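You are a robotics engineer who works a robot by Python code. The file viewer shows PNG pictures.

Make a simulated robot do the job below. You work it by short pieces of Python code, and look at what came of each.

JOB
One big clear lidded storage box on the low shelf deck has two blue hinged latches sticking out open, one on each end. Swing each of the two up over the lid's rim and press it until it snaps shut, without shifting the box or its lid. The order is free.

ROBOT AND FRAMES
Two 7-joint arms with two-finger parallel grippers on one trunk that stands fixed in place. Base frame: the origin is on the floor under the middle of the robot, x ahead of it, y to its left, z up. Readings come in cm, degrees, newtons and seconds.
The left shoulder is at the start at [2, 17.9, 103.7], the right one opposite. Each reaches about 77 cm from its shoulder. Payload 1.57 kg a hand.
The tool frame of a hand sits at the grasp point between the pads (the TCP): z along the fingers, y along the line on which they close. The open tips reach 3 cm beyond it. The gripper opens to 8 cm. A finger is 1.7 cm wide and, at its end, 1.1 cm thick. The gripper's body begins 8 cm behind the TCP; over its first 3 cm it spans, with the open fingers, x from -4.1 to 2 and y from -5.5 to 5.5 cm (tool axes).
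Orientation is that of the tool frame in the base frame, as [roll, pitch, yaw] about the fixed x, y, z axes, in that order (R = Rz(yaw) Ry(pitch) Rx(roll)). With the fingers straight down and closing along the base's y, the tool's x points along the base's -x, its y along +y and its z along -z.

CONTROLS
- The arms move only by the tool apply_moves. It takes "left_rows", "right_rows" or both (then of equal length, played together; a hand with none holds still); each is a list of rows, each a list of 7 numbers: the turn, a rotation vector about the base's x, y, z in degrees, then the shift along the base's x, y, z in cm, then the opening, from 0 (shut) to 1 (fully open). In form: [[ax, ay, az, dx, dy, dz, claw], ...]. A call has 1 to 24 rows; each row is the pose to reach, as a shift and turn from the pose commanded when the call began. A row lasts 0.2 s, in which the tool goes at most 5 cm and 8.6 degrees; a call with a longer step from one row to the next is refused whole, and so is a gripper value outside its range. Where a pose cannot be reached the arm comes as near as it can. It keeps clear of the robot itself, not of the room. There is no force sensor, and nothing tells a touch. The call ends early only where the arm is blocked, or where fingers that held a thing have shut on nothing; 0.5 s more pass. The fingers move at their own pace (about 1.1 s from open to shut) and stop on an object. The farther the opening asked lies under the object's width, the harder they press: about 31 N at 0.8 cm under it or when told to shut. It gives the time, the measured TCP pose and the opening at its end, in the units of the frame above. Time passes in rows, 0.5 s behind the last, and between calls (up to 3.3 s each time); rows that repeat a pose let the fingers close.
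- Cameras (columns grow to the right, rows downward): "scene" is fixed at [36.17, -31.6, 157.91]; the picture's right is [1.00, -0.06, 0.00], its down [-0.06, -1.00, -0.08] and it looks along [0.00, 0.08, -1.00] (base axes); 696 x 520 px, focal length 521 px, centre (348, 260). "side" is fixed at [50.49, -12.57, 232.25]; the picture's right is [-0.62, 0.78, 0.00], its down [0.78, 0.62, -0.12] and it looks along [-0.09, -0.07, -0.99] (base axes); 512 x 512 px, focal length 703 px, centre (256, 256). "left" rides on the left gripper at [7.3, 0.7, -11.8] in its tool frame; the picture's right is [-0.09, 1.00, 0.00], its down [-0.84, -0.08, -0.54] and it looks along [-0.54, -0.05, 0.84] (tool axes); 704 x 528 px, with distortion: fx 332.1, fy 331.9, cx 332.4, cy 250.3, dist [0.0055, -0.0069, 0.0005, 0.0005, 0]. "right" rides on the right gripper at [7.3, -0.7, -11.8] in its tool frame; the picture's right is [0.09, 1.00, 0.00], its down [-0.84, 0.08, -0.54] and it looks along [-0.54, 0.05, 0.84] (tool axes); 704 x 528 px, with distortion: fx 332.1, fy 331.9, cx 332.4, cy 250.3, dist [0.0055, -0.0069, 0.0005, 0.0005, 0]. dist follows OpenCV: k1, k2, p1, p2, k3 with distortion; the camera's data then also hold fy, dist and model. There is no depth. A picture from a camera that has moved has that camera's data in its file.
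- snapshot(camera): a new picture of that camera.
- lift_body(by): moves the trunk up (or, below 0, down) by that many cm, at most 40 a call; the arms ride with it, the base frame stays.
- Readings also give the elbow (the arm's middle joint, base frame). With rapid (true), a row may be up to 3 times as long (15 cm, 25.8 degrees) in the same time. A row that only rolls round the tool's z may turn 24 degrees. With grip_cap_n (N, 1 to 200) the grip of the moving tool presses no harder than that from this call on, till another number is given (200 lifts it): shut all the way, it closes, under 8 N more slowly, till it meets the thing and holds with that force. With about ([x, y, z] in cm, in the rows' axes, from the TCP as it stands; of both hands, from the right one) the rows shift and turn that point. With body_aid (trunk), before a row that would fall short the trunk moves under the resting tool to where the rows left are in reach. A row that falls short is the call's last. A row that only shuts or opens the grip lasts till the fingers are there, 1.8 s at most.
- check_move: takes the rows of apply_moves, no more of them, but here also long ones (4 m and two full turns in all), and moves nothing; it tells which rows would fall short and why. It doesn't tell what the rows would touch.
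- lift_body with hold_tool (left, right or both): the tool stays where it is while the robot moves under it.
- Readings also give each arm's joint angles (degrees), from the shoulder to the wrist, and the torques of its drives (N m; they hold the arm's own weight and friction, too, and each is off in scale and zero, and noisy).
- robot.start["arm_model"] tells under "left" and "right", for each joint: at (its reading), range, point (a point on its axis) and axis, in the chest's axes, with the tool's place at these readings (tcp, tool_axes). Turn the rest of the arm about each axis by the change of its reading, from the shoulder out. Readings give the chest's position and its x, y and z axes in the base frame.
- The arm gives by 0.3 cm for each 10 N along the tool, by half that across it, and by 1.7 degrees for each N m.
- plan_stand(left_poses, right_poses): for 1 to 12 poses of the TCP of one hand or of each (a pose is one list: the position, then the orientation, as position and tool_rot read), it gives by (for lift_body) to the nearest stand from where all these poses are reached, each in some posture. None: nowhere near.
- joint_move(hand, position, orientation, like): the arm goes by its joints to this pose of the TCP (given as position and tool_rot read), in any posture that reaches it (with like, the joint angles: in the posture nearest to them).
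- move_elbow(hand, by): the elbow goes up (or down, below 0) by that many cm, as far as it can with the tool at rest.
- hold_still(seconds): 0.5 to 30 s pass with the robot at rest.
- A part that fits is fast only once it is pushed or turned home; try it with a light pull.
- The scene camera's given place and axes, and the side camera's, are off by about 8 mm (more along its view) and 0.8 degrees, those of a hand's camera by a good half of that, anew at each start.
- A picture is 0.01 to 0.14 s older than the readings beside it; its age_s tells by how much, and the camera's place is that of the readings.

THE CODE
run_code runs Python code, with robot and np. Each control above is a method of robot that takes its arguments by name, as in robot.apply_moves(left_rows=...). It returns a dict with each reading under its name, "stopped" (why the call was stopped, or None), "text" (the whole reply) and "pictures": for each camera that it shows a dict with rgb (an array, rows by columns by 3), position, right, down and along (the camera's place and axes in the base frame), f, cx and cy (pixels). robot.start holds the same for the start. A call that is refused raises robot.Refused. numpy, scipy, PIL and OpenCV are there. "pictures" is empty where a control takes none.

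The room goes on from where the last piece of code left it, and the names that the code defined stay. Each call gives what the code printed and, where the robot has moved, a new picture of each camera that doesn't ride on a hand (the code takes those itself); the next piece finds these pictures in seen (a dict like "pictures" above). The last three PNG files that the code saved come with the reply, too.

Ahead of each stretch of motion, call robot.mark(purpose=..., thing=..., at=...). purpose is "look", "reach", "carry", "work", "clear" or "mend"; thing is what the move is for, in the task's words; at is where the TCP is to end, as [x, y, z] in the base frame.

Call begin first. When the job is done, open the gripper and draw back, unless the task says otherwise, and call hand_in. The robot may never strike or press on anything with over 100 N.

Request:
begin()

```text
The code runs in /workdir/runs/start0.
clock: 0.0
left_position: [27.54, -0.95, 90.47]
left_tool_rot: [-179.9, 0.1, -180.0]
left_width: 8.0
left_joint angles: [80.0, 15.5, -63.9, 120.2, 93.3, -115.0, 103.2]
left_joint torques: [7.09, 0.39, 1.75, -0.39, 0.33, -0.14, 0.07]
left_elbow: [30.22, 23.19, 100.02]
right_position: [27.36, -29.33, 87.45]
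right_tool_rot: [-180.0, 0.0, -179.9]
right_width: 8.02
right_joint angles: [30.5, 72.9, -11.3, 131.6, 92.1, -114.9, 48.2]
right_joint torques: [7.7, 9.4, 2.96, -0.42, 0.02, 0.02, 0.04]
right_elbow: [8.65, -45.66, 97.29]
trunk travel left (down, up): [-9.0, 48.0]
chest position: [0.06, -0.0, 103.71]
chest axes: [[1.0, 0.0, 0.0], [0.0, 1.0, 0.0], [0.0, 0.0, 1.0]]
at 0 s; pictures: scene, side
```

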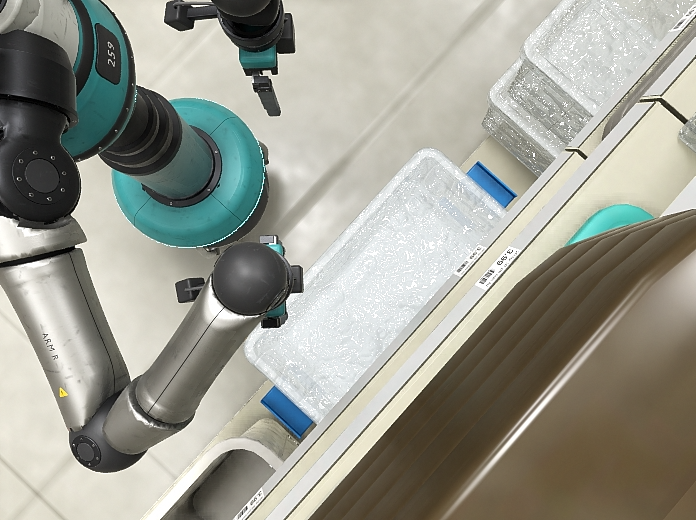

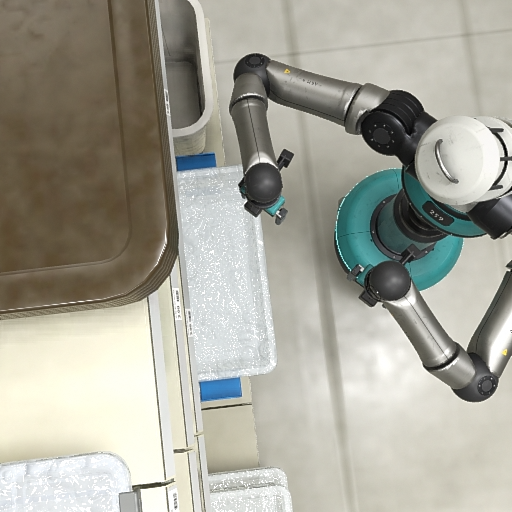

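```python
from PIL import Image
import json
print(robot.start.keys())
print(robot.start['arm_model'])
P=robot.start['pictures']
for k,v in P.items(): print(k,{a:b for a,b in v.items() if a!='rgb'})
def crop(p,box,s,name):
    im=Image.fromarray(np.asarray(p['rgb']).astype('uint8')).crop(box); im=im.resize((im.width*s,im.height*s),Image.BICUBIC); im.save(name)
l=robot.snapshot(camera='left'); r=robot.snapshot(camera='right')
L0=l['pictures']['left'];R0=r['pictures']['right']
Image.fromarray(L0['rgb']).save('l0.png');Image.fromarray(R0['rgb']).save('r0.png')
print({a:b for a,b in L0.items() if a!='rgb'})
crop(P['scene'],(200,100,600,500),3,'sc.png')
```

```text
dict_keys(['stopped', 'text', 'clock', 'left_position', 'left_tool_rot', 'left_width', 'left_joint angles', 'left_joint torques', 'left_elbow', 'right_position', 'right_tool_rot', 'right_width', 'right_joint angles', 'right_joint torques', 'right_elbow', 'trunk travel left (down, up)', 'chest position', 'chest axes', 'pictures', 'arm_model'])
{'left': {'at': [79.96, 15.54, -63.93, 120.21, 93.27, -114.98, 103.17], 'range': [[-66.0, 170.0], [-23.0, 147.0], [-147.0, 147.0], [2.0, 144.0], [-164.0, 164.0], [-115.0, 115.0], [-172.0, 172.0]], 'point': [[2.0, 11.32, 0.0], [2.0, 17.92, 0.0], [10.29, 20.26, -1.47], [30.51, 23.27, -3.79], [31.51, 15.1, -0.01], [27.73, -1.03, 7.71], [27.73, -1.03, 2.21]], 'axis': [[0.0, -1.0, 0.0], [0.1743, 0.0, 0.9847], [-0.9487, -0.2678, 0.168], [-0.0407, -0.4234, -0.905], [0.2064, 0.8827, -0.4222], [-0.9737, 0.2278, 0.0002], [0.0002, -0.0002, 1.0]], 'slides': [False, False, False, False, False, False, False], 'tcp': [27.73, -1.03, -13.29], 'tool_axes': [[-1.0, -0.0001, 0.0002], [-0.0001, 1.0, 0.0002], [-0.0002, 0.0002, -1.0]]}, 'right': {'at': [30.53, 72.88, -11.34, 131.61, 92.1, -114.86, 48.24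], 'range': [[-66.0, 170.0], [-23.0, 147.0], [-147.0, 147.0], [2.0, 144.0], [-164.0, 164.0], [-115.0, 115.0], [-172.0, 172.0]], 'point': [[2.0, -11.32, 0.0], [2.0, -17.92, 0.0], [3.31, -26.27, -2.21], [9.02, -45.59, -6.43], [16.29, -41.67, -2.72], [27.32, -29.28, 4.95], [27.32, -29.28, -0.55]], 'axis': [[0.0, -1.0, 0.0], [-0.8613, 0.0, -0.508], [0.1495, -0.9557, -0.2535], [-0.3067, -0.2886, 0.907], [0.6035, 0.6779, 0.4198], [0.7467, -0.6651, 0.0005], [0.0, -0.0008, -1.0]], 'slides': [False, False, False, False, False, False, False], 'tcp': [27.32, -29.3, -16.05], 'tool_axes': [[-1.0, -0.0012, 0.0], [-0.0012, 1.0, -0.0008], [0.0, -0.0008, -1.0]]}}
scene {'position': array([ 36.17, -31.6 , 157.91]), 'right': array([ 0.9985, -0.0554,  0.    ]), 'down': array([-0.0552, -0.9954, -0.0781]), 'along': array([ 0.0043,  0.0779, -0.9969]), 'f': 521.2, 'cx': 348.0, 'cy': 260.0, 'age_s': 0.032}
right {'position': array([ 19.87, -29.94,  99.42]), 'right': array([-0.0927,  0.9957, -0.0017]), 'down': array([0.8361, 0.0787, 0.5428]), 'along': array([ 0.5406,  0.0489, -0.8398]), 'f': 332.1, 'cx': 332.4, 'cy': 250.3, 'fy': 331.9, 'dist': array([ 0.0055, -0.0069,  0.0005,  0.0005,  0.    ]), 'model': 'radial', 'age_s': 0.029}
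left {'position': array([ 20.32,  -0.41, 102.1 ]), 'right': array([9.250e-02, 9.958e-01, 5.000e-04]), 'down': array([ 0.8365, -0.078 ,  0.5423]), 'along': array([ 0.5401, -0.0497, -0.8402]), 'f': 332.1, 'cx': 332.4, 'cy': 250.3, 'fy': 331.9, 'dist': array([ 0.0055, -0.0069,  0.0005,  0.0005,  0.    ]), 'model': 'radial', 'age_s': 0.053}
side {'position': array([ 50.49, -12.57, 232.25]), 'right': array([-0.6196,  0.7849,  0.    ]), 'down': array([ 0.7795,  0.6153, -0.1174]), 'along': array([-0.0922, -0.0728, -0.9931]), 'f': 703.4, 'cx': 256.0, 'cy': 256.0, 'age_s': 0.024}
{'position': array([ 20.32,  -0.41, 102.1 ]), 'right': array([9.250e-02, 9.958e-01, 5.000e-04]), 'down': array([ 0.8365, -0.078 ,  0.5423]), 'along': array([ 0.5401, -0.0497, -0.8402]), 'f': 332.1, 'cx': 332.4, 'cy': 250.3, 'fy': 331.9, 'dist': array([ 0.0055, -0.0069,  0.0005,  0.0005,  0.    ]), 'model': 'radial', 'age_s': 0.053}
at 0 s; pictures: l0.png, r0.png, sc.png
```

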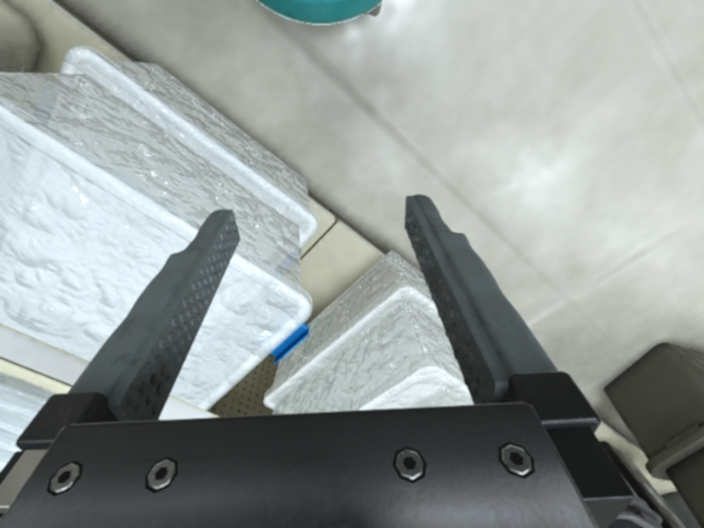

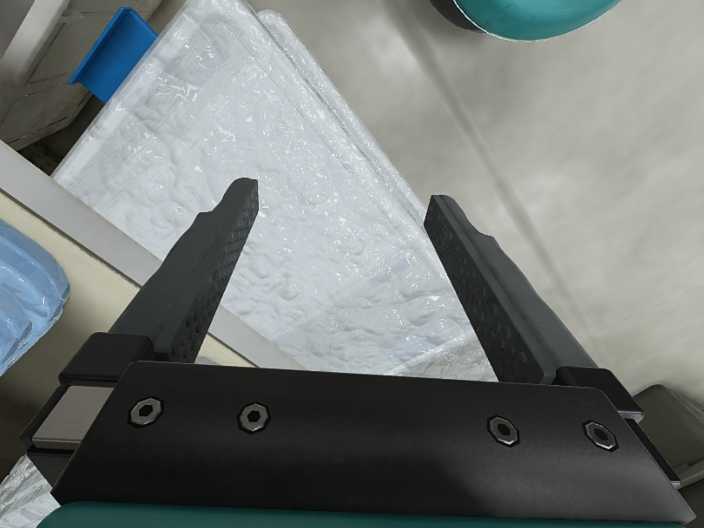

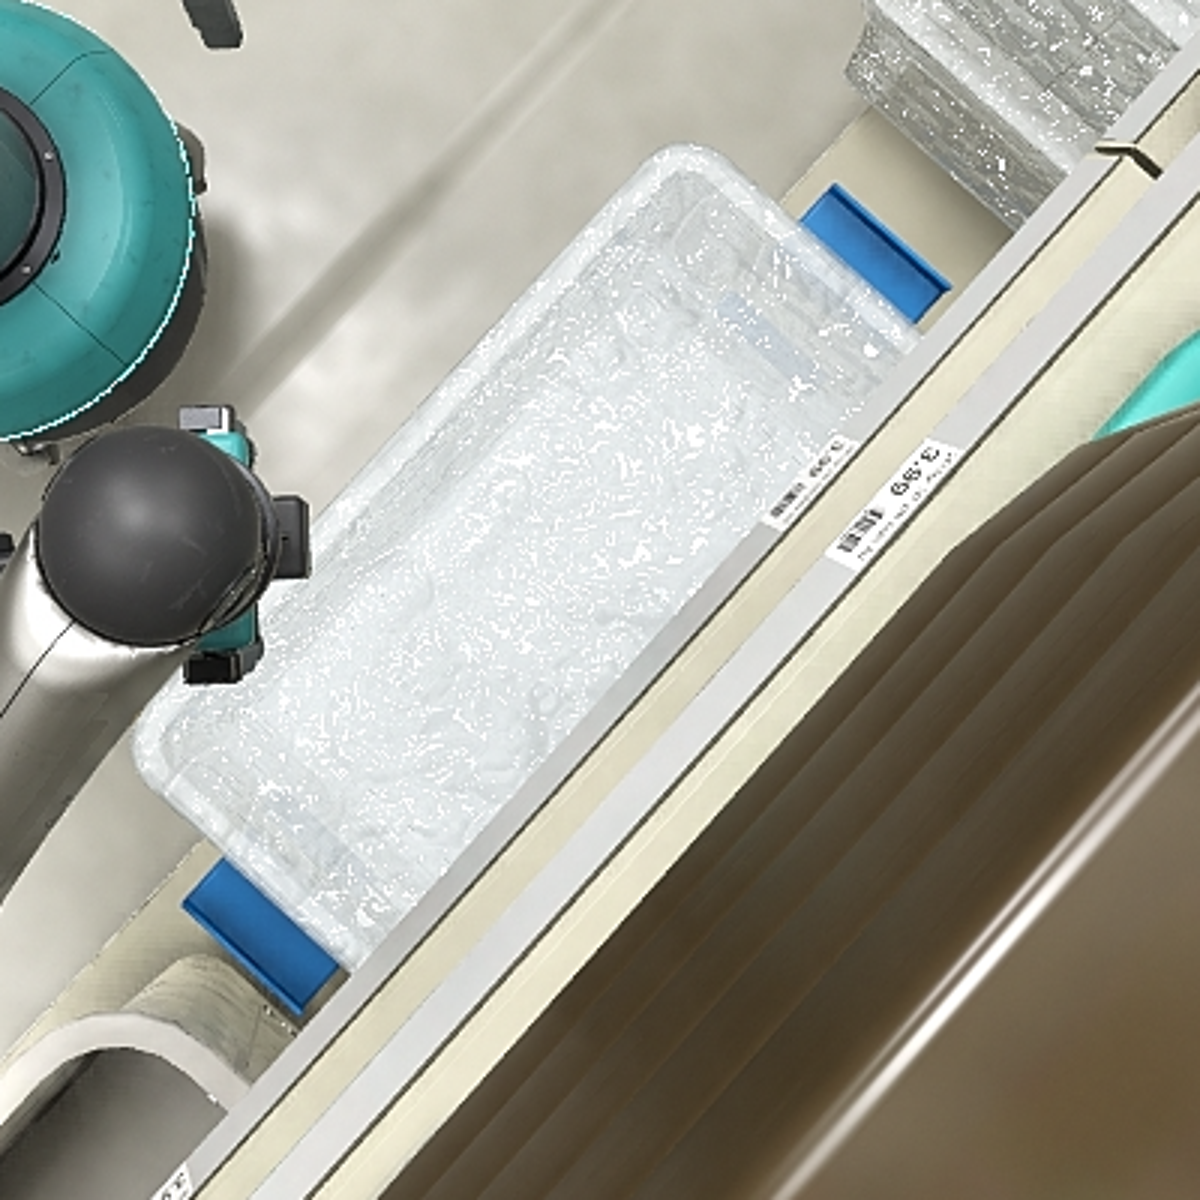

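```python
from PIL import ImageDraw
def cropim(p,box,s,grid=10):
    im=Image.fromarray(np.asarray(p['rgb']).astype('uint8')).crop(box); im=im.resize((im.width*s,im.height*s),Image.BICUBIC)
    d=ImageDraw.Draw(im)
    for x in range((box[0]//grid+1)*grid,box[2],grid):
        X=(x-box[0]+0.5)*s; d.line([(X,0),(X,8)],fill=(255,0,0)); d.text((X-8,8),str(x),fill=(255,0,0))
    for y in range((box[1]//grid+1)*grid,box[3],grid):
        Y=(y-box[1]+0.5)*s; d.line([(0,Y),(8,Y)],fill=(255,0,0)); d.text((10,Y-5),str(y),fill=(255,0,0))
    return im
def tile(ims,name,cols=2):
    w=max(i.width for i in ims);h=max(i.height for i in ims)
    rows=(len(ims)+cols-1)//cols
    o=Image.new('RGB',(w*cols,h*rows))
    for k,i in enumerate(ims): o.paste(i,((k%cols)*w,(k//cols)*h))
    o.save(name)
S0=P['scene'];D0=P['side']
tile([cropim(S0,(450,145,530,225),8),cropim(S0,(245,370,325,450),8),cropim(D0,(185,350,265,430),8),cropim(D0,(160,125,240,205),8)],'a.png')
tile([cropim(R0,(40,0,200,160),4),cropim(L0,(250,300,330,380),8)],'b.png')
cropim(D0,(130,0,330,512),3,20).save('c.png')
```

```text
at 0 s; pictures: a.png, b.png, c.png
```

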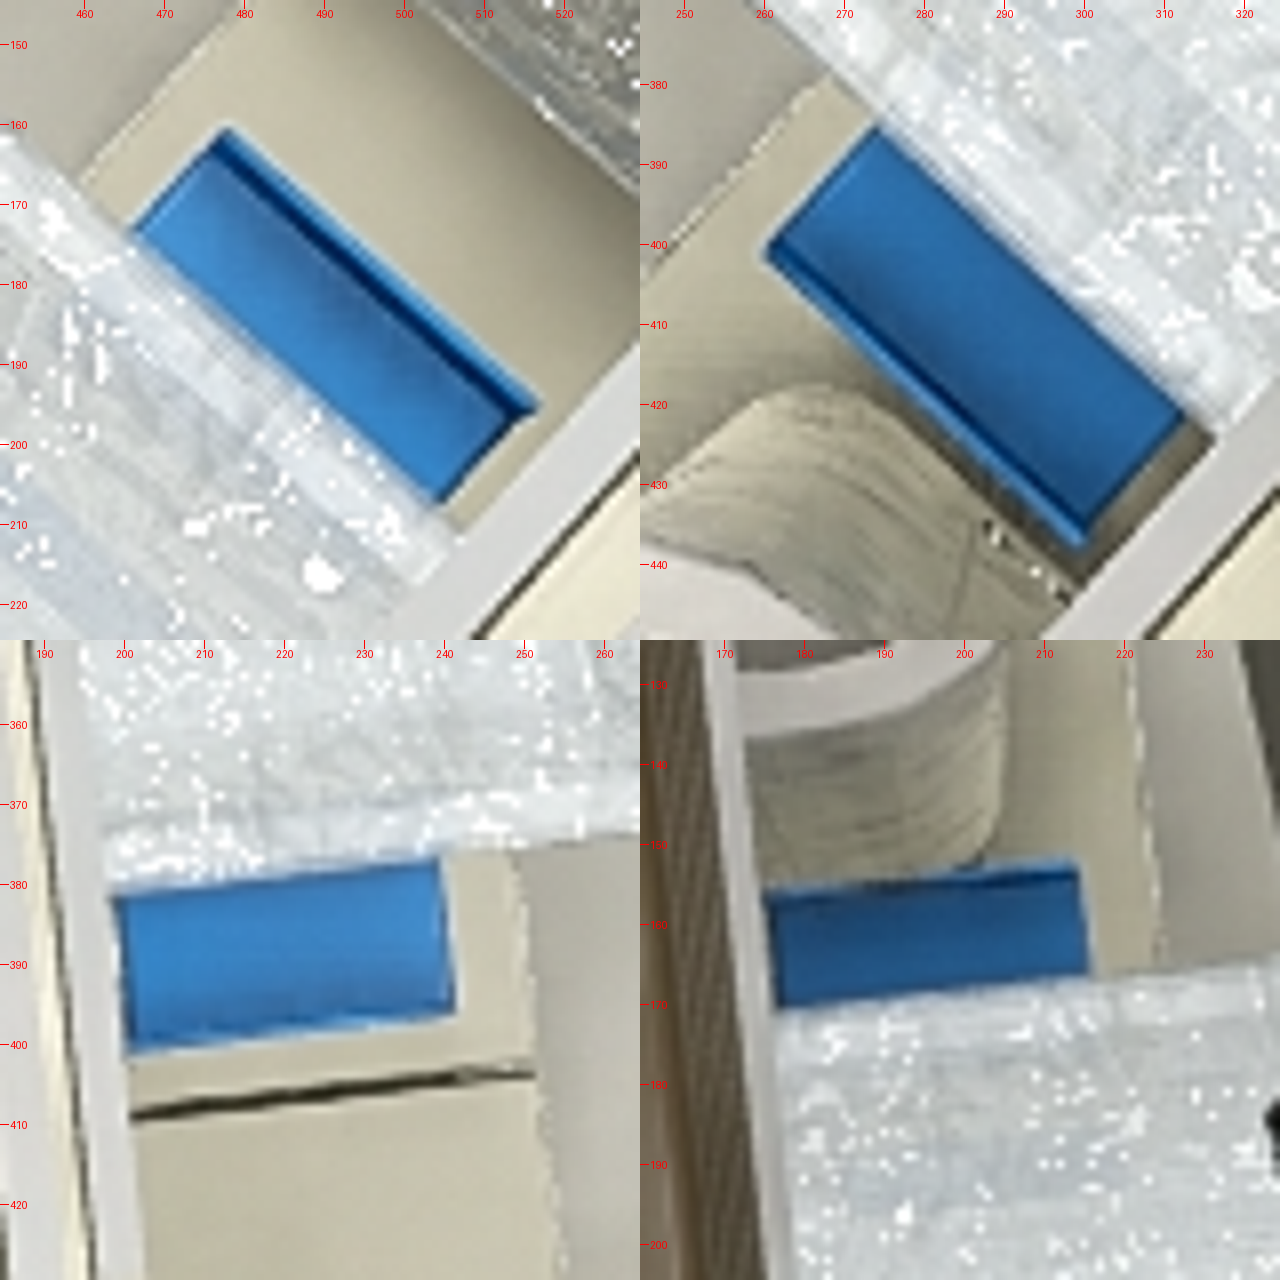

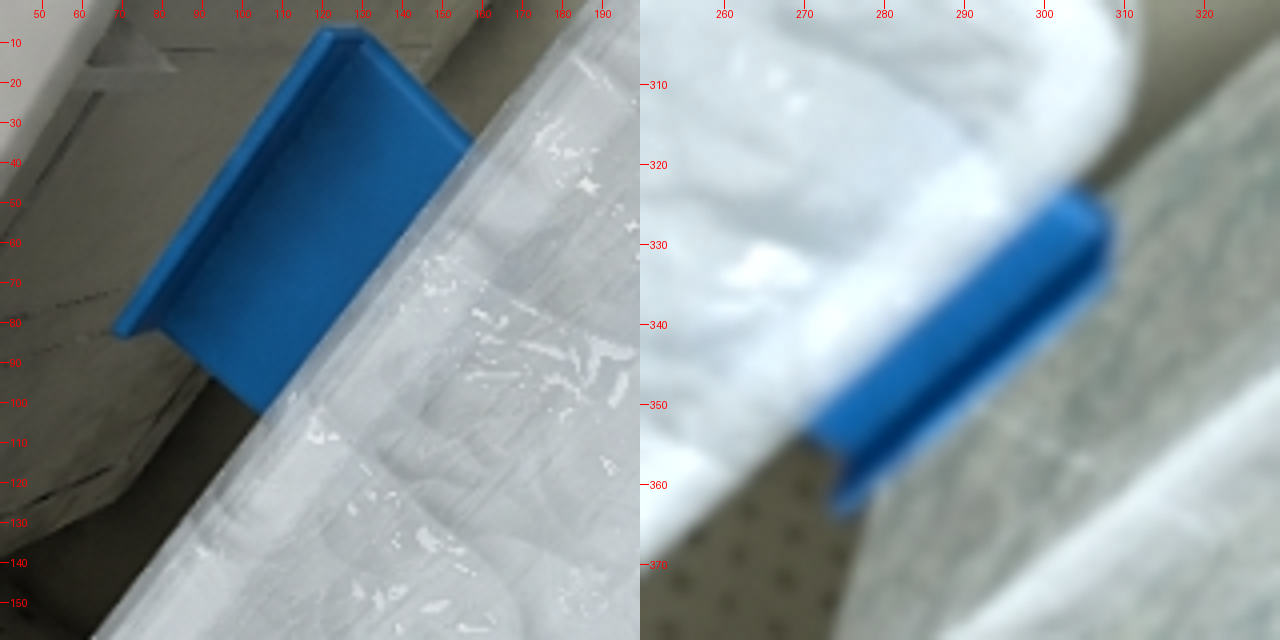

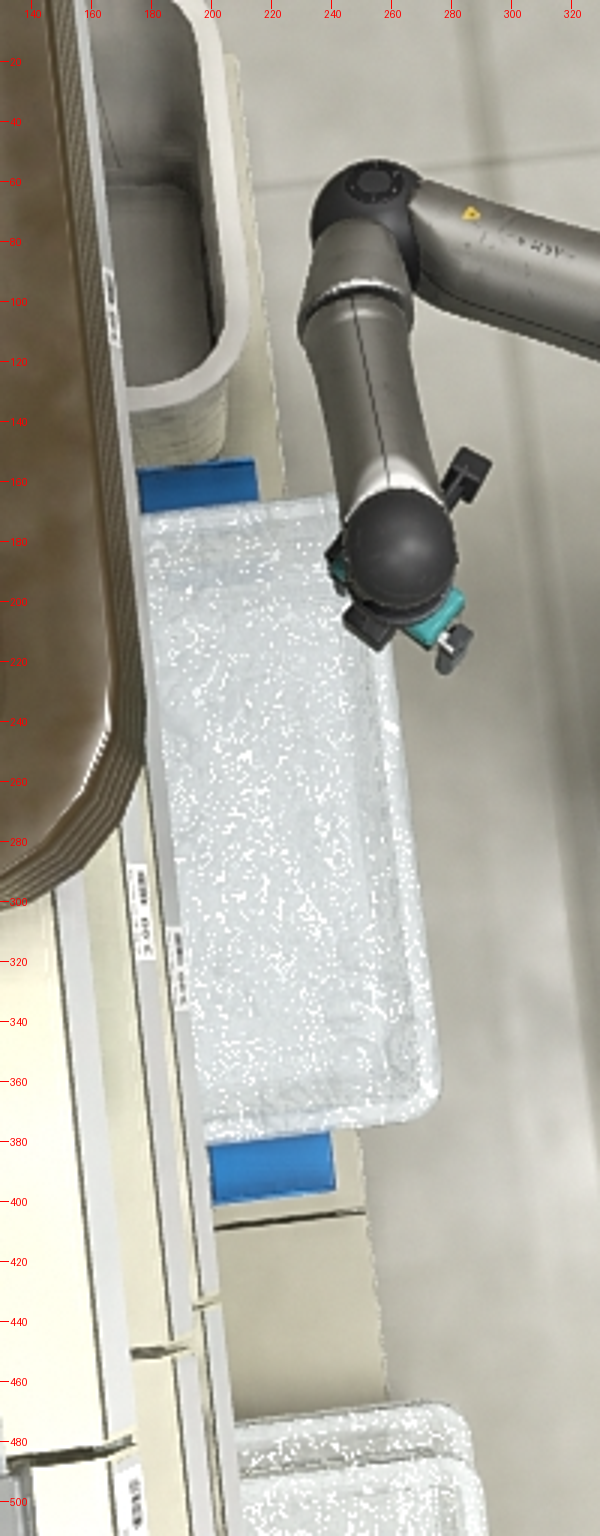

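```python
import cv2
from scipy.spatial.transform import Rotation as Rot
def ray(p,u,v):
    if 'dist' in p:
        K=np.array([[p['f'],0,p['cx']],[0,p['fy'],p['cy']],[0,0,1]])
        x,y=cv2.undistortPoints(np.array([[[u,v]]],float),K,np.array(p['dist']))[0,0]
    else: x=(u-p['cx'])/p['f'];y=(v-p['cy'])/p['f']
    d=np.array(p['along'])+x*np.array(p['right'])+y*np.array(p['down'])
    return np.array(p['position'],float),d/np.linalg.norm(d)
def proj(p,X):
    d=np.array(X)-p['position'];z=d@p['along'];x=d@p['right']/z;y=d@p['down']/z
    if 'dist' in p:
        k1,k2,p1,p2,k3=p['dist'];r2=x*x+y*y;s=1+k1*r2+k2*r2*r2
        x,y=x*s+2*p1*x*y+p2*(r2+2*x*x),y*s+p1*(r2+2*y*y)+2*p2*x*y
    return np.array([p['cx']+p['f']*x,p['cy']+p.get('fy',p['f'])*y])
def tri(*obs):
    A=np.zeros((3,3));b=np.zeros(3);rs=[]
    for p,u,v in obs:
        o,d=ray(p,u,v);M=np.eye(3)-np.outer(d,d);A+=M;b+=M@o;rs.append((o,M))
    X=np.linalg.solve(A,b)
    return X.round(2),[round(float(np.linalg.norm(M@(X-o))),2) for o,M in rs]
def atz(p,u,v,z):
    o,d=ray(p,u,v);return (o+d*(z-o[2])/d[2]).round(2)
print('R near',tri((S0,260.3,401.5),(D0,214,152),(R0,120,7)),tri((S0,260.3,401.5),(R0,120,7)))
print('R far',tri((S0,299.5,438),(R0,69,83)))
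print('L near',tri((S0,478,160.5),(D0,241,396),(L0,308,334)),tri((S0,478,160.5),(L0,308,334)))
print('L far',tri((S0,516.5,195.5),(D0,200.5,400.5),(L0,274.5,363)),tri((S0,516.5,195.5),(L0,274.5,363)))
print('shelf1 seam',tri((S0,566,149),(D0,202,433)))
print('shelf2 seam',tri((S0,641,99),(D0,192,449)))
print('shelf1 tag',tri((S0,470,261),(D0,189,322)))
print('shelf2 tag',tri((S0,498,268),(D0,177,304)))
cropim(L0,(0,0,480,440),3,20).save('a.png')
cropim(R0,(0,0,520,400),3,20).save('b.png')
cropim(S0,(400,0,696,320),4,20).save('c.png')
```

```text
R near (array([ 19.87, -49.13,  62.28]), [0.59, 0.93, 0.49]) (array([ 19.54, -48.59,  63.68]), [0.1, 0.1])
R far (array([ 26.17, -55.42,  63.13]), [0.06, 0.06])
L near (array([62.37, -7.48, 62.62]), [0.8, 0.92, 0.97]) (array([61.13, -7.75, 63.93]), [0.52, 0.52])
L far (array([ 69.04, -14.42,  62.73]), [0.81, 1.03, 1.0]) (array([ 67.64, -14.58,  63.99]), [0.48, 0.48])
shelf1 seam (array([73.76, -8.91, 73.51]), [0.37, 0.37])
shelf2 seam (array([74.08, -8.99, 95.04]), [0.37, 0.37])
shelf1 tag (array([ 56.61, -26.52,  73.19]), [0.35, 0.35])
shelf2 tag (array([ 54.61, -28.77,  94.9 ]), [0.14, 0.14])
at 0 s; pictures: a.png, b.png, c.png
```

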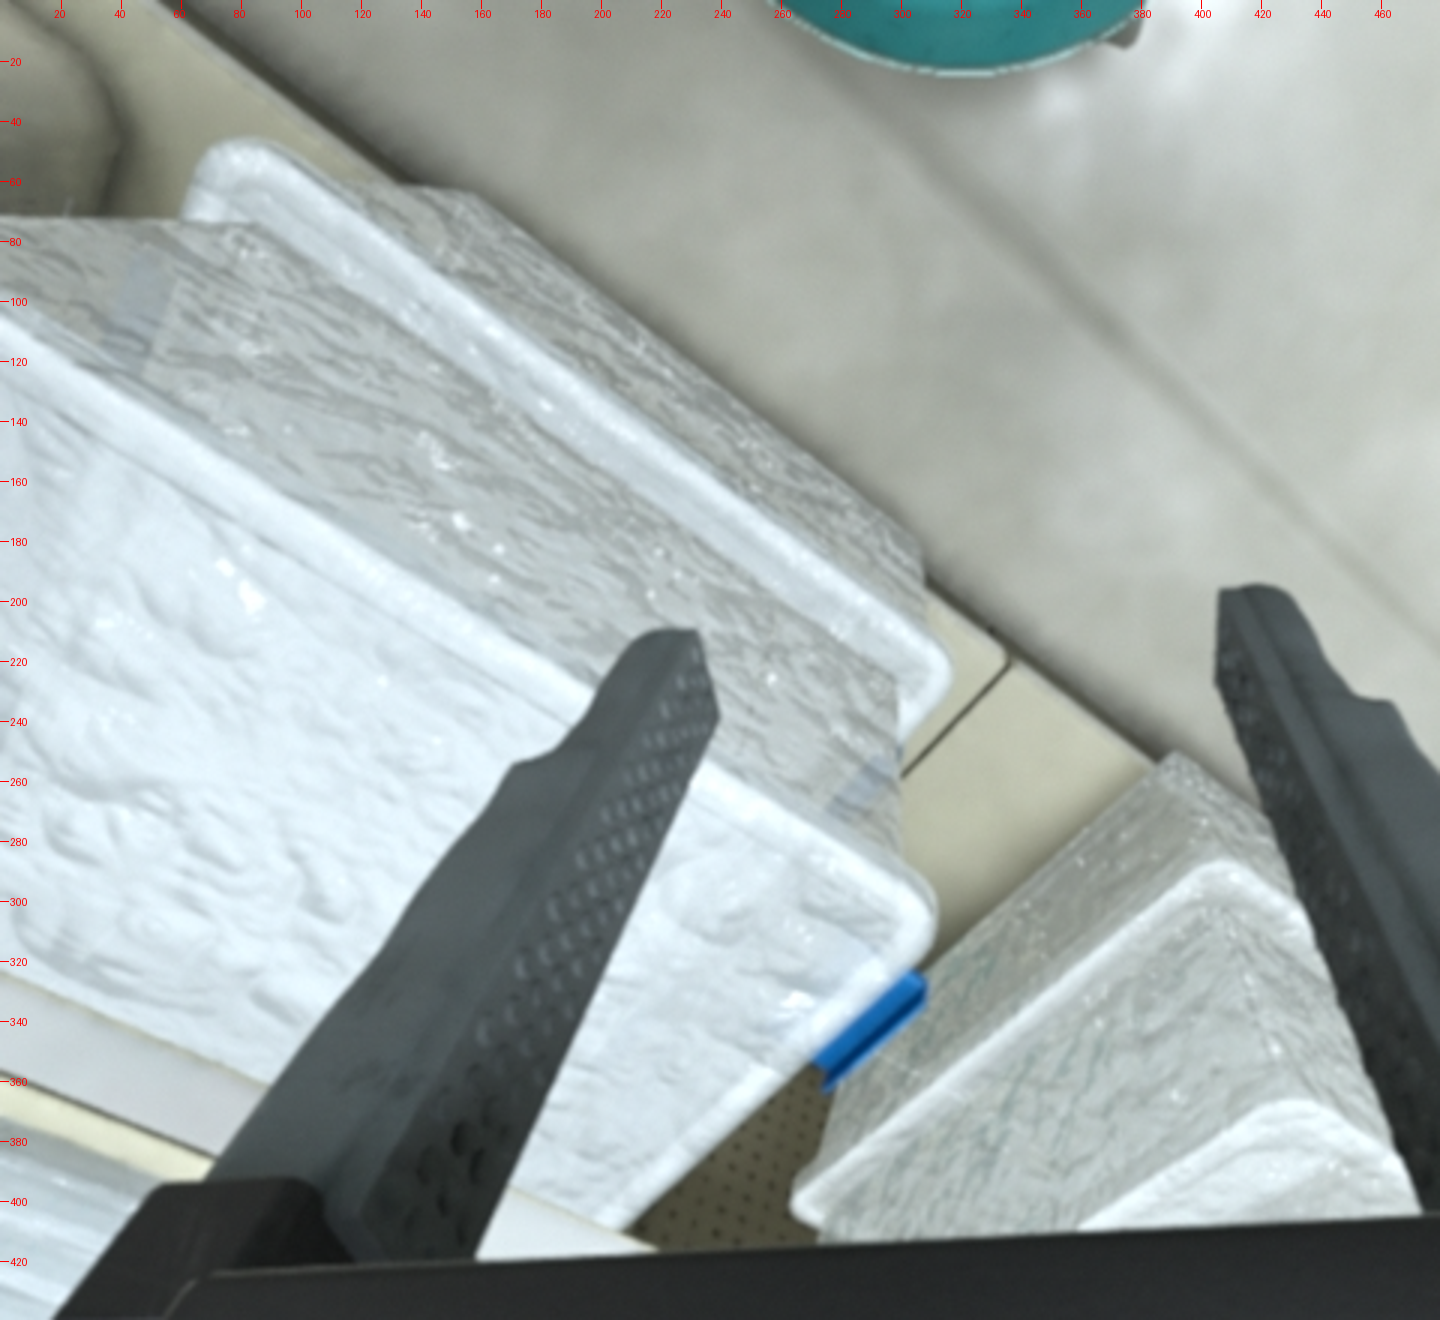

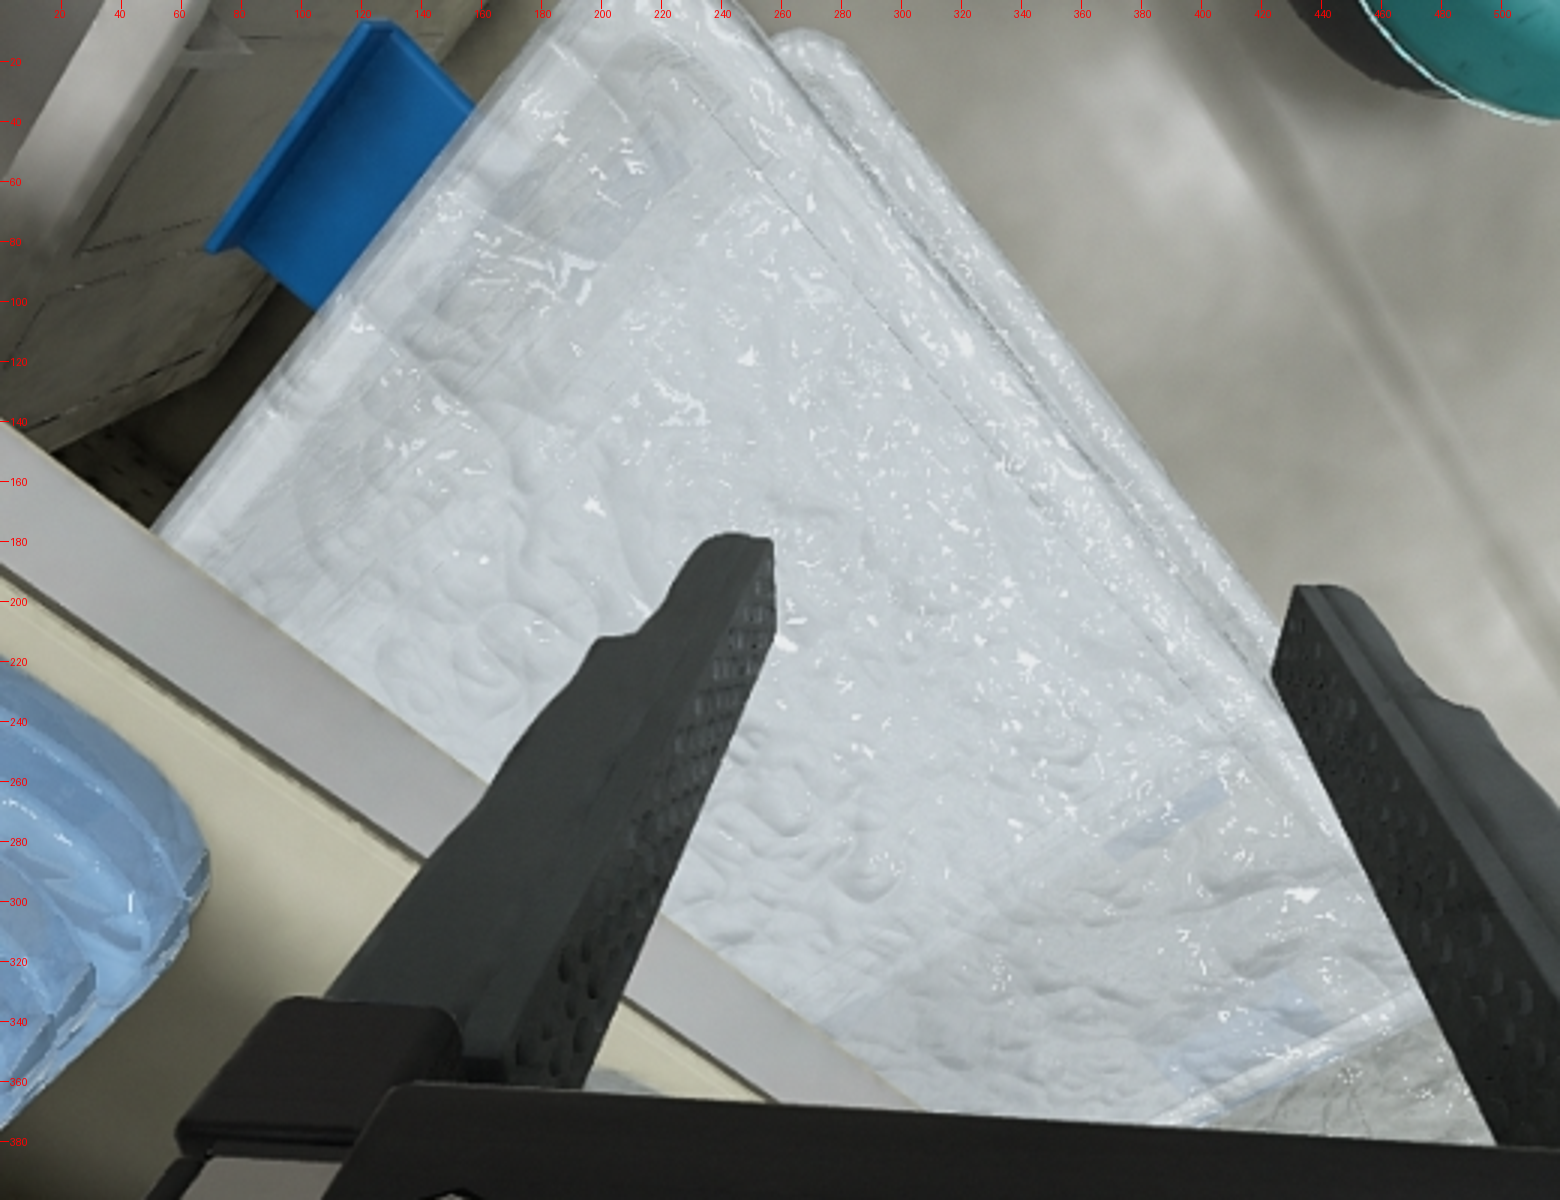

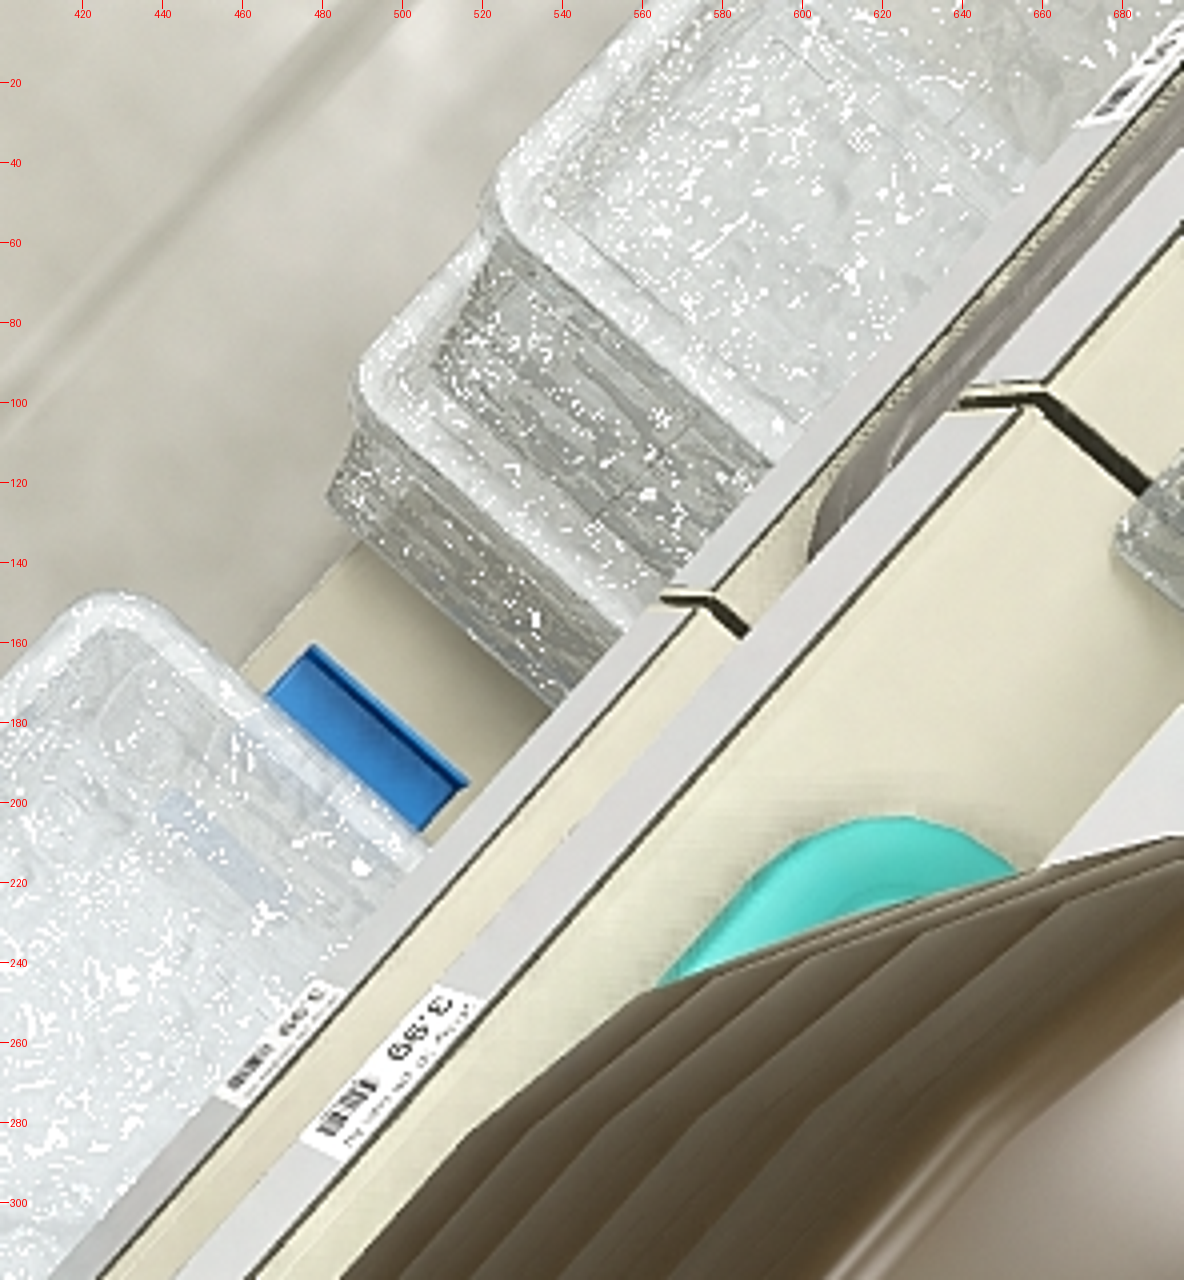

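```python
a=np.arctan2(-7.75+48.59,61.13-19.54);print(np.degrees(a))
U=np.array([np.cos(a),np.sin(a),0]);V=np.array([np.sin(a),-np.cos(a),0]);Z=np.array([0,0,1.])
B=np.array([U,V,Z])
def tb(X): return (B@np.array(X)).round(2)
def fb(q): return B.T@np.array(q,float)
def line2(axis,*obs):
    # a line along box axis (0:u,1:v); returns the other two coords
    k=[i for i in range(3) if i!=axis];A=[];b=[]
    for p,u,v in obs:
        o,d=ray(p,u,v);o=(B@o)[k];d=(B@d)[k];d/=np.linalg.norm(d);n=np.array([-d[1],d[0]]);A.append(n);b.append(n@o)
    A=np.array(A);b=np.array(b);x=np.linalg.lstsq(A,b,rcond=None)[0]
    return x.round(2),(A@x-b).round(2)
for n,X in [('Rn',[19.54,-48.59,63.68]),('Rf',[26.17,-55.42,63.13]),('Ln',[61.13,-7.75,63.93]),('Lf',[67.64,-14.58,63.99])]: print(n,tb(X))
print('lid front edge',line2(0,(S0,350,222),(D0,268,300),(L0,100,168),(R0,300,76)))
print('shelf1 lower edge',line2(0,(S0,500,218),(R0,50,177),(L0,40,340)))
print('shelf1 upper edge',line2(0,(S0,500,234),(R0,60,231),(L0,40,373)))
print('lid R edge',line2(1,(S0,293,403),(R0,131,69),(D0,195,168.5)))
print('lid L edge',line2(1,(S0,485,190),(R0,430,356),(L0,270,353),(D0,220,379)))
for z in (64,65,66,67):
    print(z,'R',tb(atz(S0,293,403,z)),tb(atz(R0,131,69,z)),'L',tb(atz(S0,485,190,z)),tb(atz(L0,270,353,z)),tb(atz(R0,430,356,z)))
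print('bin rim',line2(1,(S0,275,455),(R0,30,53),(D0,180,136)))
print('left nb corner',tb(tri((S0,524,50),(L0,430,366),(D0,288,489))[0]))
print('left nb edge',line2(1,(S0,560,86),(L0,390,389),(D0,240,489)))
print('lower lid front',line2(0,(L0,200,131),(R0,340,93)))
print('shoulders',tb([2,17.9,94.7]),tb([2,-17.9,94.7]))
tile([cropim(S0,(150,0,310,130),5),cropim(S0,(160,215,320,345),5),cropim(D0,(225,135,325,235),6),cropim(D0,(335,235,435,335),6)],'a.png')
cropim(S0,(130,360,340,520),5).save('b.png')
```

```text
44.4787013358585
Rn [-20.1   48.36  63.68]
Rf [-20.16  57.88  63.13]
Ln [38.19 48.36 63.93]
Lf [38.05 57.79 63.99]
lid front edge (array([39.59, 67.55]), array([ 0.69, -0.99,  0.02,  0.29]))
shelf1 lower edge (array([56.75, 76.56]), array([-0.08,  0.23, -0.17]))
shelf1 upper edge (array([58.08, 78.97]), array([-0.1 ,  0.33, -0.26]))
lid R edge (array([-14.73,  69.86]), array([ 0.24,  0.38, -0.61]))
lid L edge (array([35.36, 64.55]), array([ 0.11, -0.16,  0.21, -0.18]))
64 R [-16.21  52.84  64.  ] [-16.78  51.65  64.  ] L [35.43 52.79 64.  ] [35.44 56.08 64.  ] [36.3  50.39 64.  ]
65 R [-16.    52.79  65.  ] [-16.49  51.19  65.  ] L [35.09 52.74 65.  ] [34.87 54.99 65.  ] [35.08 49.97 65.  ]
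66 R [-15.79  52.73  66.  ] [-16.21  50.74  66.  ] L [34.76 52.69 66.  ] [34.32 53.9  66.  ] [33.86 49.54 66.  ]
67 R [-15.57  52.68  67.  ] [-15.93  50.27  67.  ] L [34.42 52.64 67.  ] [33.77 52.81 67.  ] [32.64 49.11 67.  ]
bin rim (array([-26.41,  57.8 ]), array([ 0.38,  0.  , -0.38]))
left nb corner [61.75 41.1  62.13]
left nb edge (array([61.61, 60.91]), array([ 0.2 , -0.11, -0.1 ]))
lower lid front (array([39.05, 44.48]), array([-0.,  0.]))
shoulders [ 13.97 -11.37  94.7 ] [-11.11  14.17  94.7 ]
at 0 s; pictures: a.png, b.png
```

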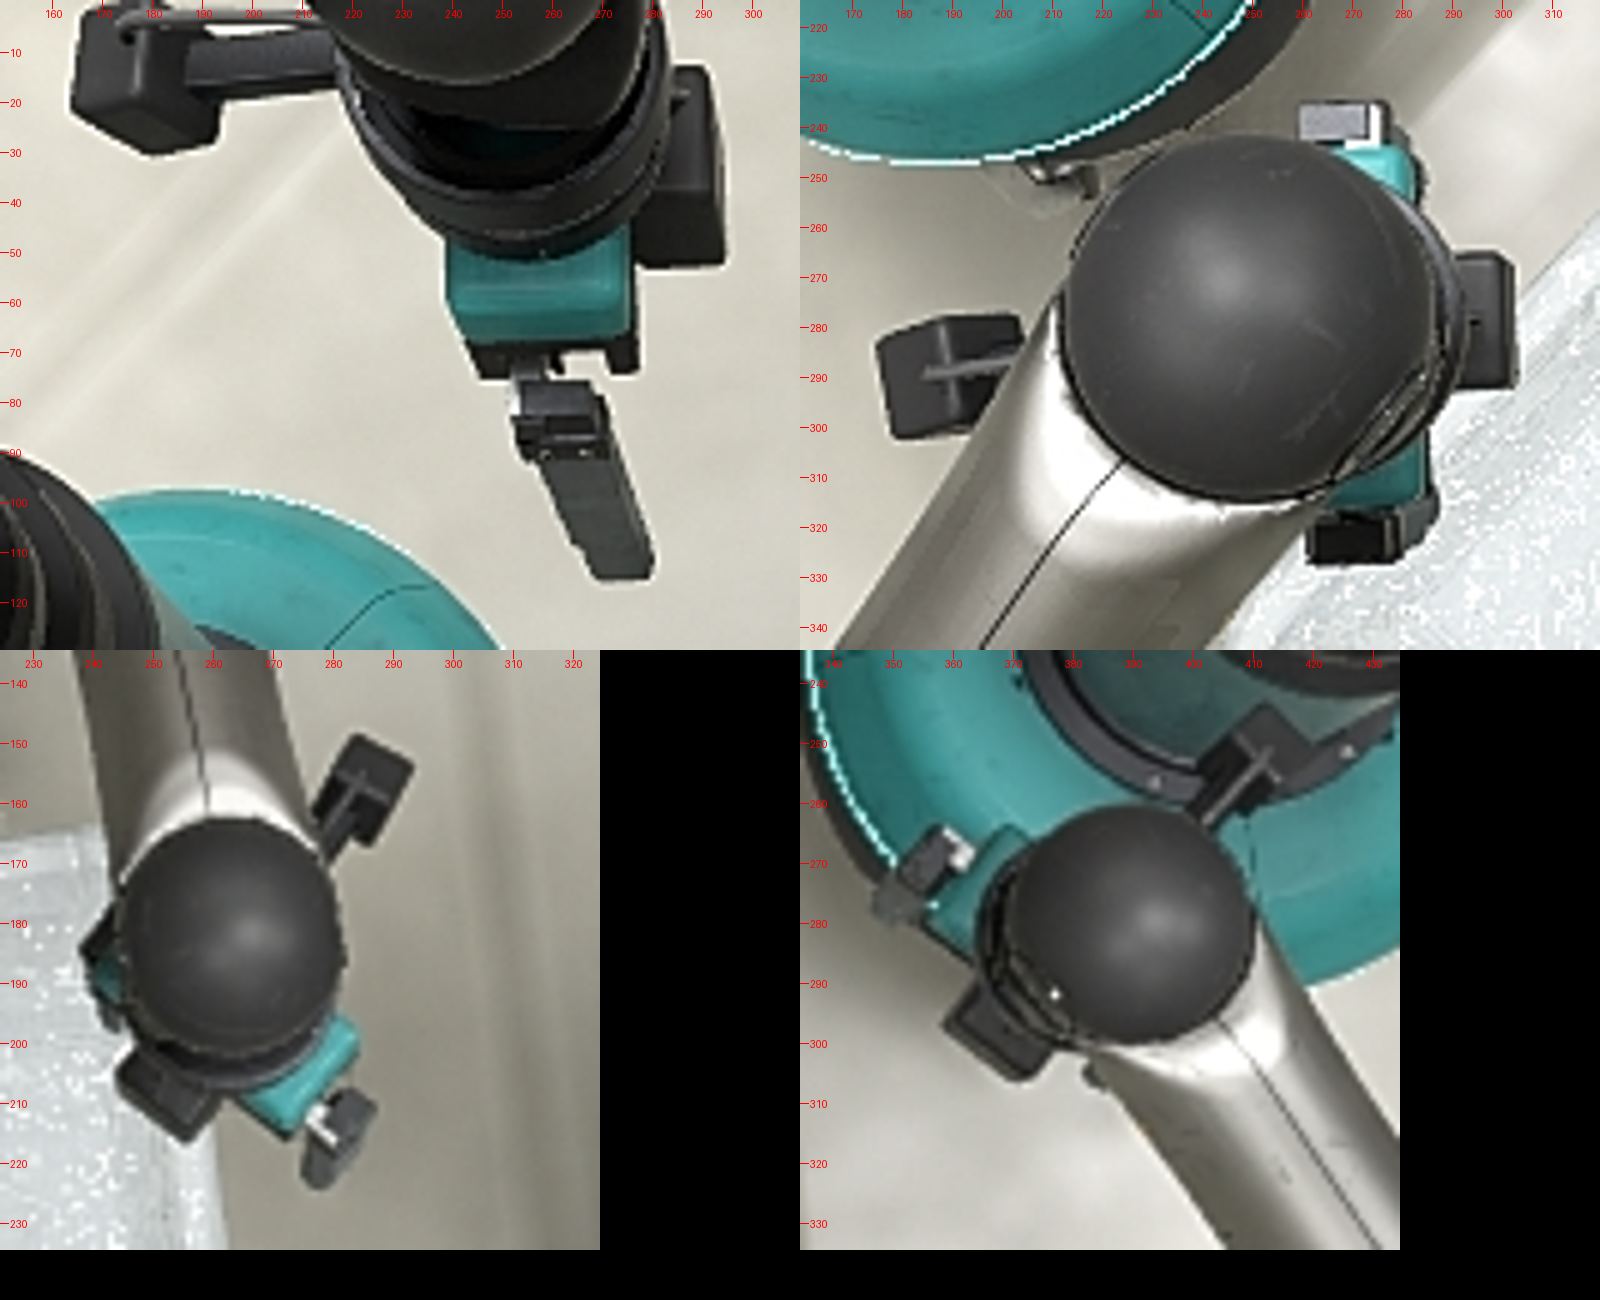

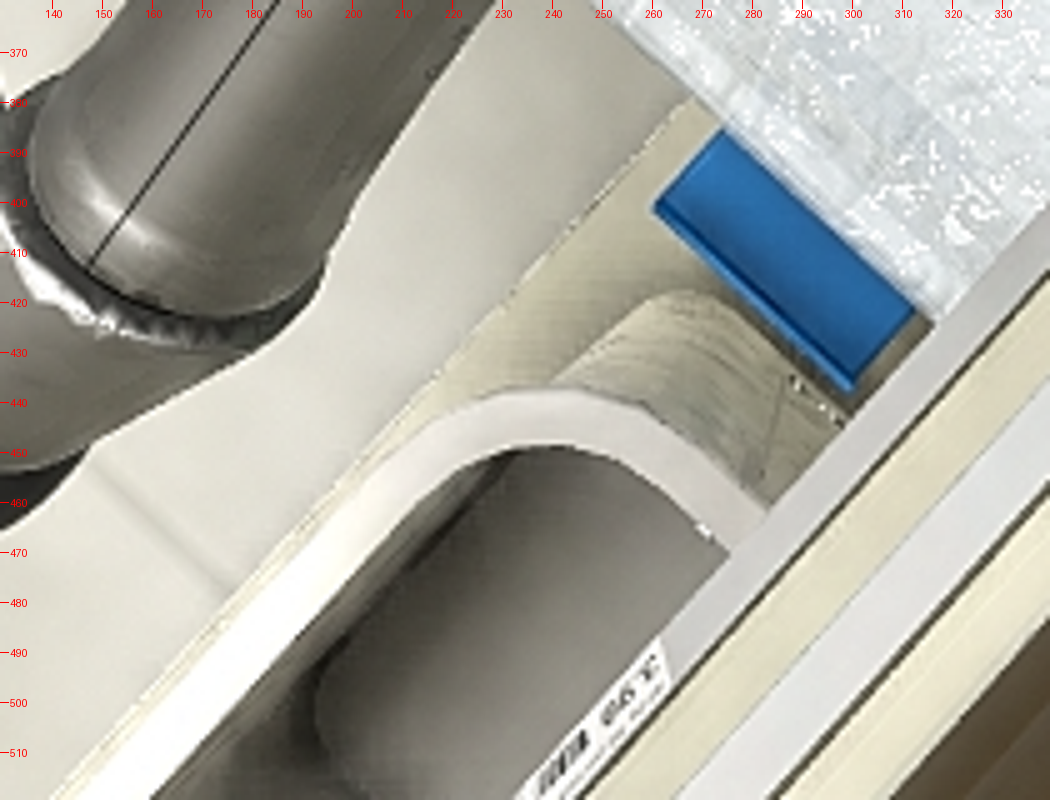

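```python
def toolR(tilt,lean,side):
    # fingers along +V tilted down, leaning inward; camera (tool x) on the lower/robot side
    t=np.radians(tilt);l=np.radians(lean);inw=-U if side=='left' else U
    z0=V*np.cos(t)-Z*np.sin(t);x=-V*np.sin(t)-Z*np.cos(t)
    z=z0*np.cos(l)+inw*np.sin(l);y=np.cross(z,x)
    return np.array([x,y,z]).T
def rpy(R): return Rot.from_matrix(R).as_euler('xyz',degrees=True)
def Rm(e): return Rot.from_euler('xyz',e,degrees=True).as_matrix()
AM=robot.start['arm_model']
def fk(side,q,chest):
    m=AM[side];T=np.eye(4);pts=[];axs=[]
    for i in range(7):
        p=np.array(m['point'][i]);ax=np.array(m['axis'][i]);ax=ax/np.linalg.norm(ax)
        pts.append(T[:3,:3]@p+T[:3,3]+chest);axs.append(T[:3,:3]@ax)
        R=Rot.from_rotvec(ax*np.radians(q[i]-m['at'][i])).as_matrix();M=np.eye(4);M[:3,:3]=R;M[:3,3]=p-R@p;T=T@M
    return T[:3,:3]@np.array(m['tcp'])+T[:3,3]+chest,T[:3,:3]@np.array(m['tool_axes']).T,np.array(pts),np.array(axs)
for tilt,lean in [(40,0),(45,0),(45,4),(50,0),(45,8),(40,8)]:
    R=toolR(tilt,lean,'left');ps=[]
    for tip in [(39.3,50,59.3),(36.5,52,63.5)]:
        p=fb(tip)-3*R[:,2];ps.append(list(p)+list(rpy(R)))
        print(round(np.linalg.norm(p-21*R[:,2]-np.array([2,17.9,94.7])),1),end=' ')
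    r=robot.plan_stand(left_poses=ps);print(tilt,lean,r['text'])
R=toolR(45,12,'right');ps=[list(fb(t)-3*R[:,2])+list(rpy(R)) for t in [(-22,43,66),(-20,50,59.3),(-17,52,63.5)]]
print(robot.plan_stand(right_poses=ps)['text'])
```

```text
53.7 52.7 40 0 by: None
54.3 53.5 45 0 by: None
55.2 54.3 45 4 by: None
55.2 54.5 50 0 by: None
56.2 55.2 45 8 by: None
55.6 54.4 40 8 by: None
by: 0.0
at 0 s; pictures: scene, side
```

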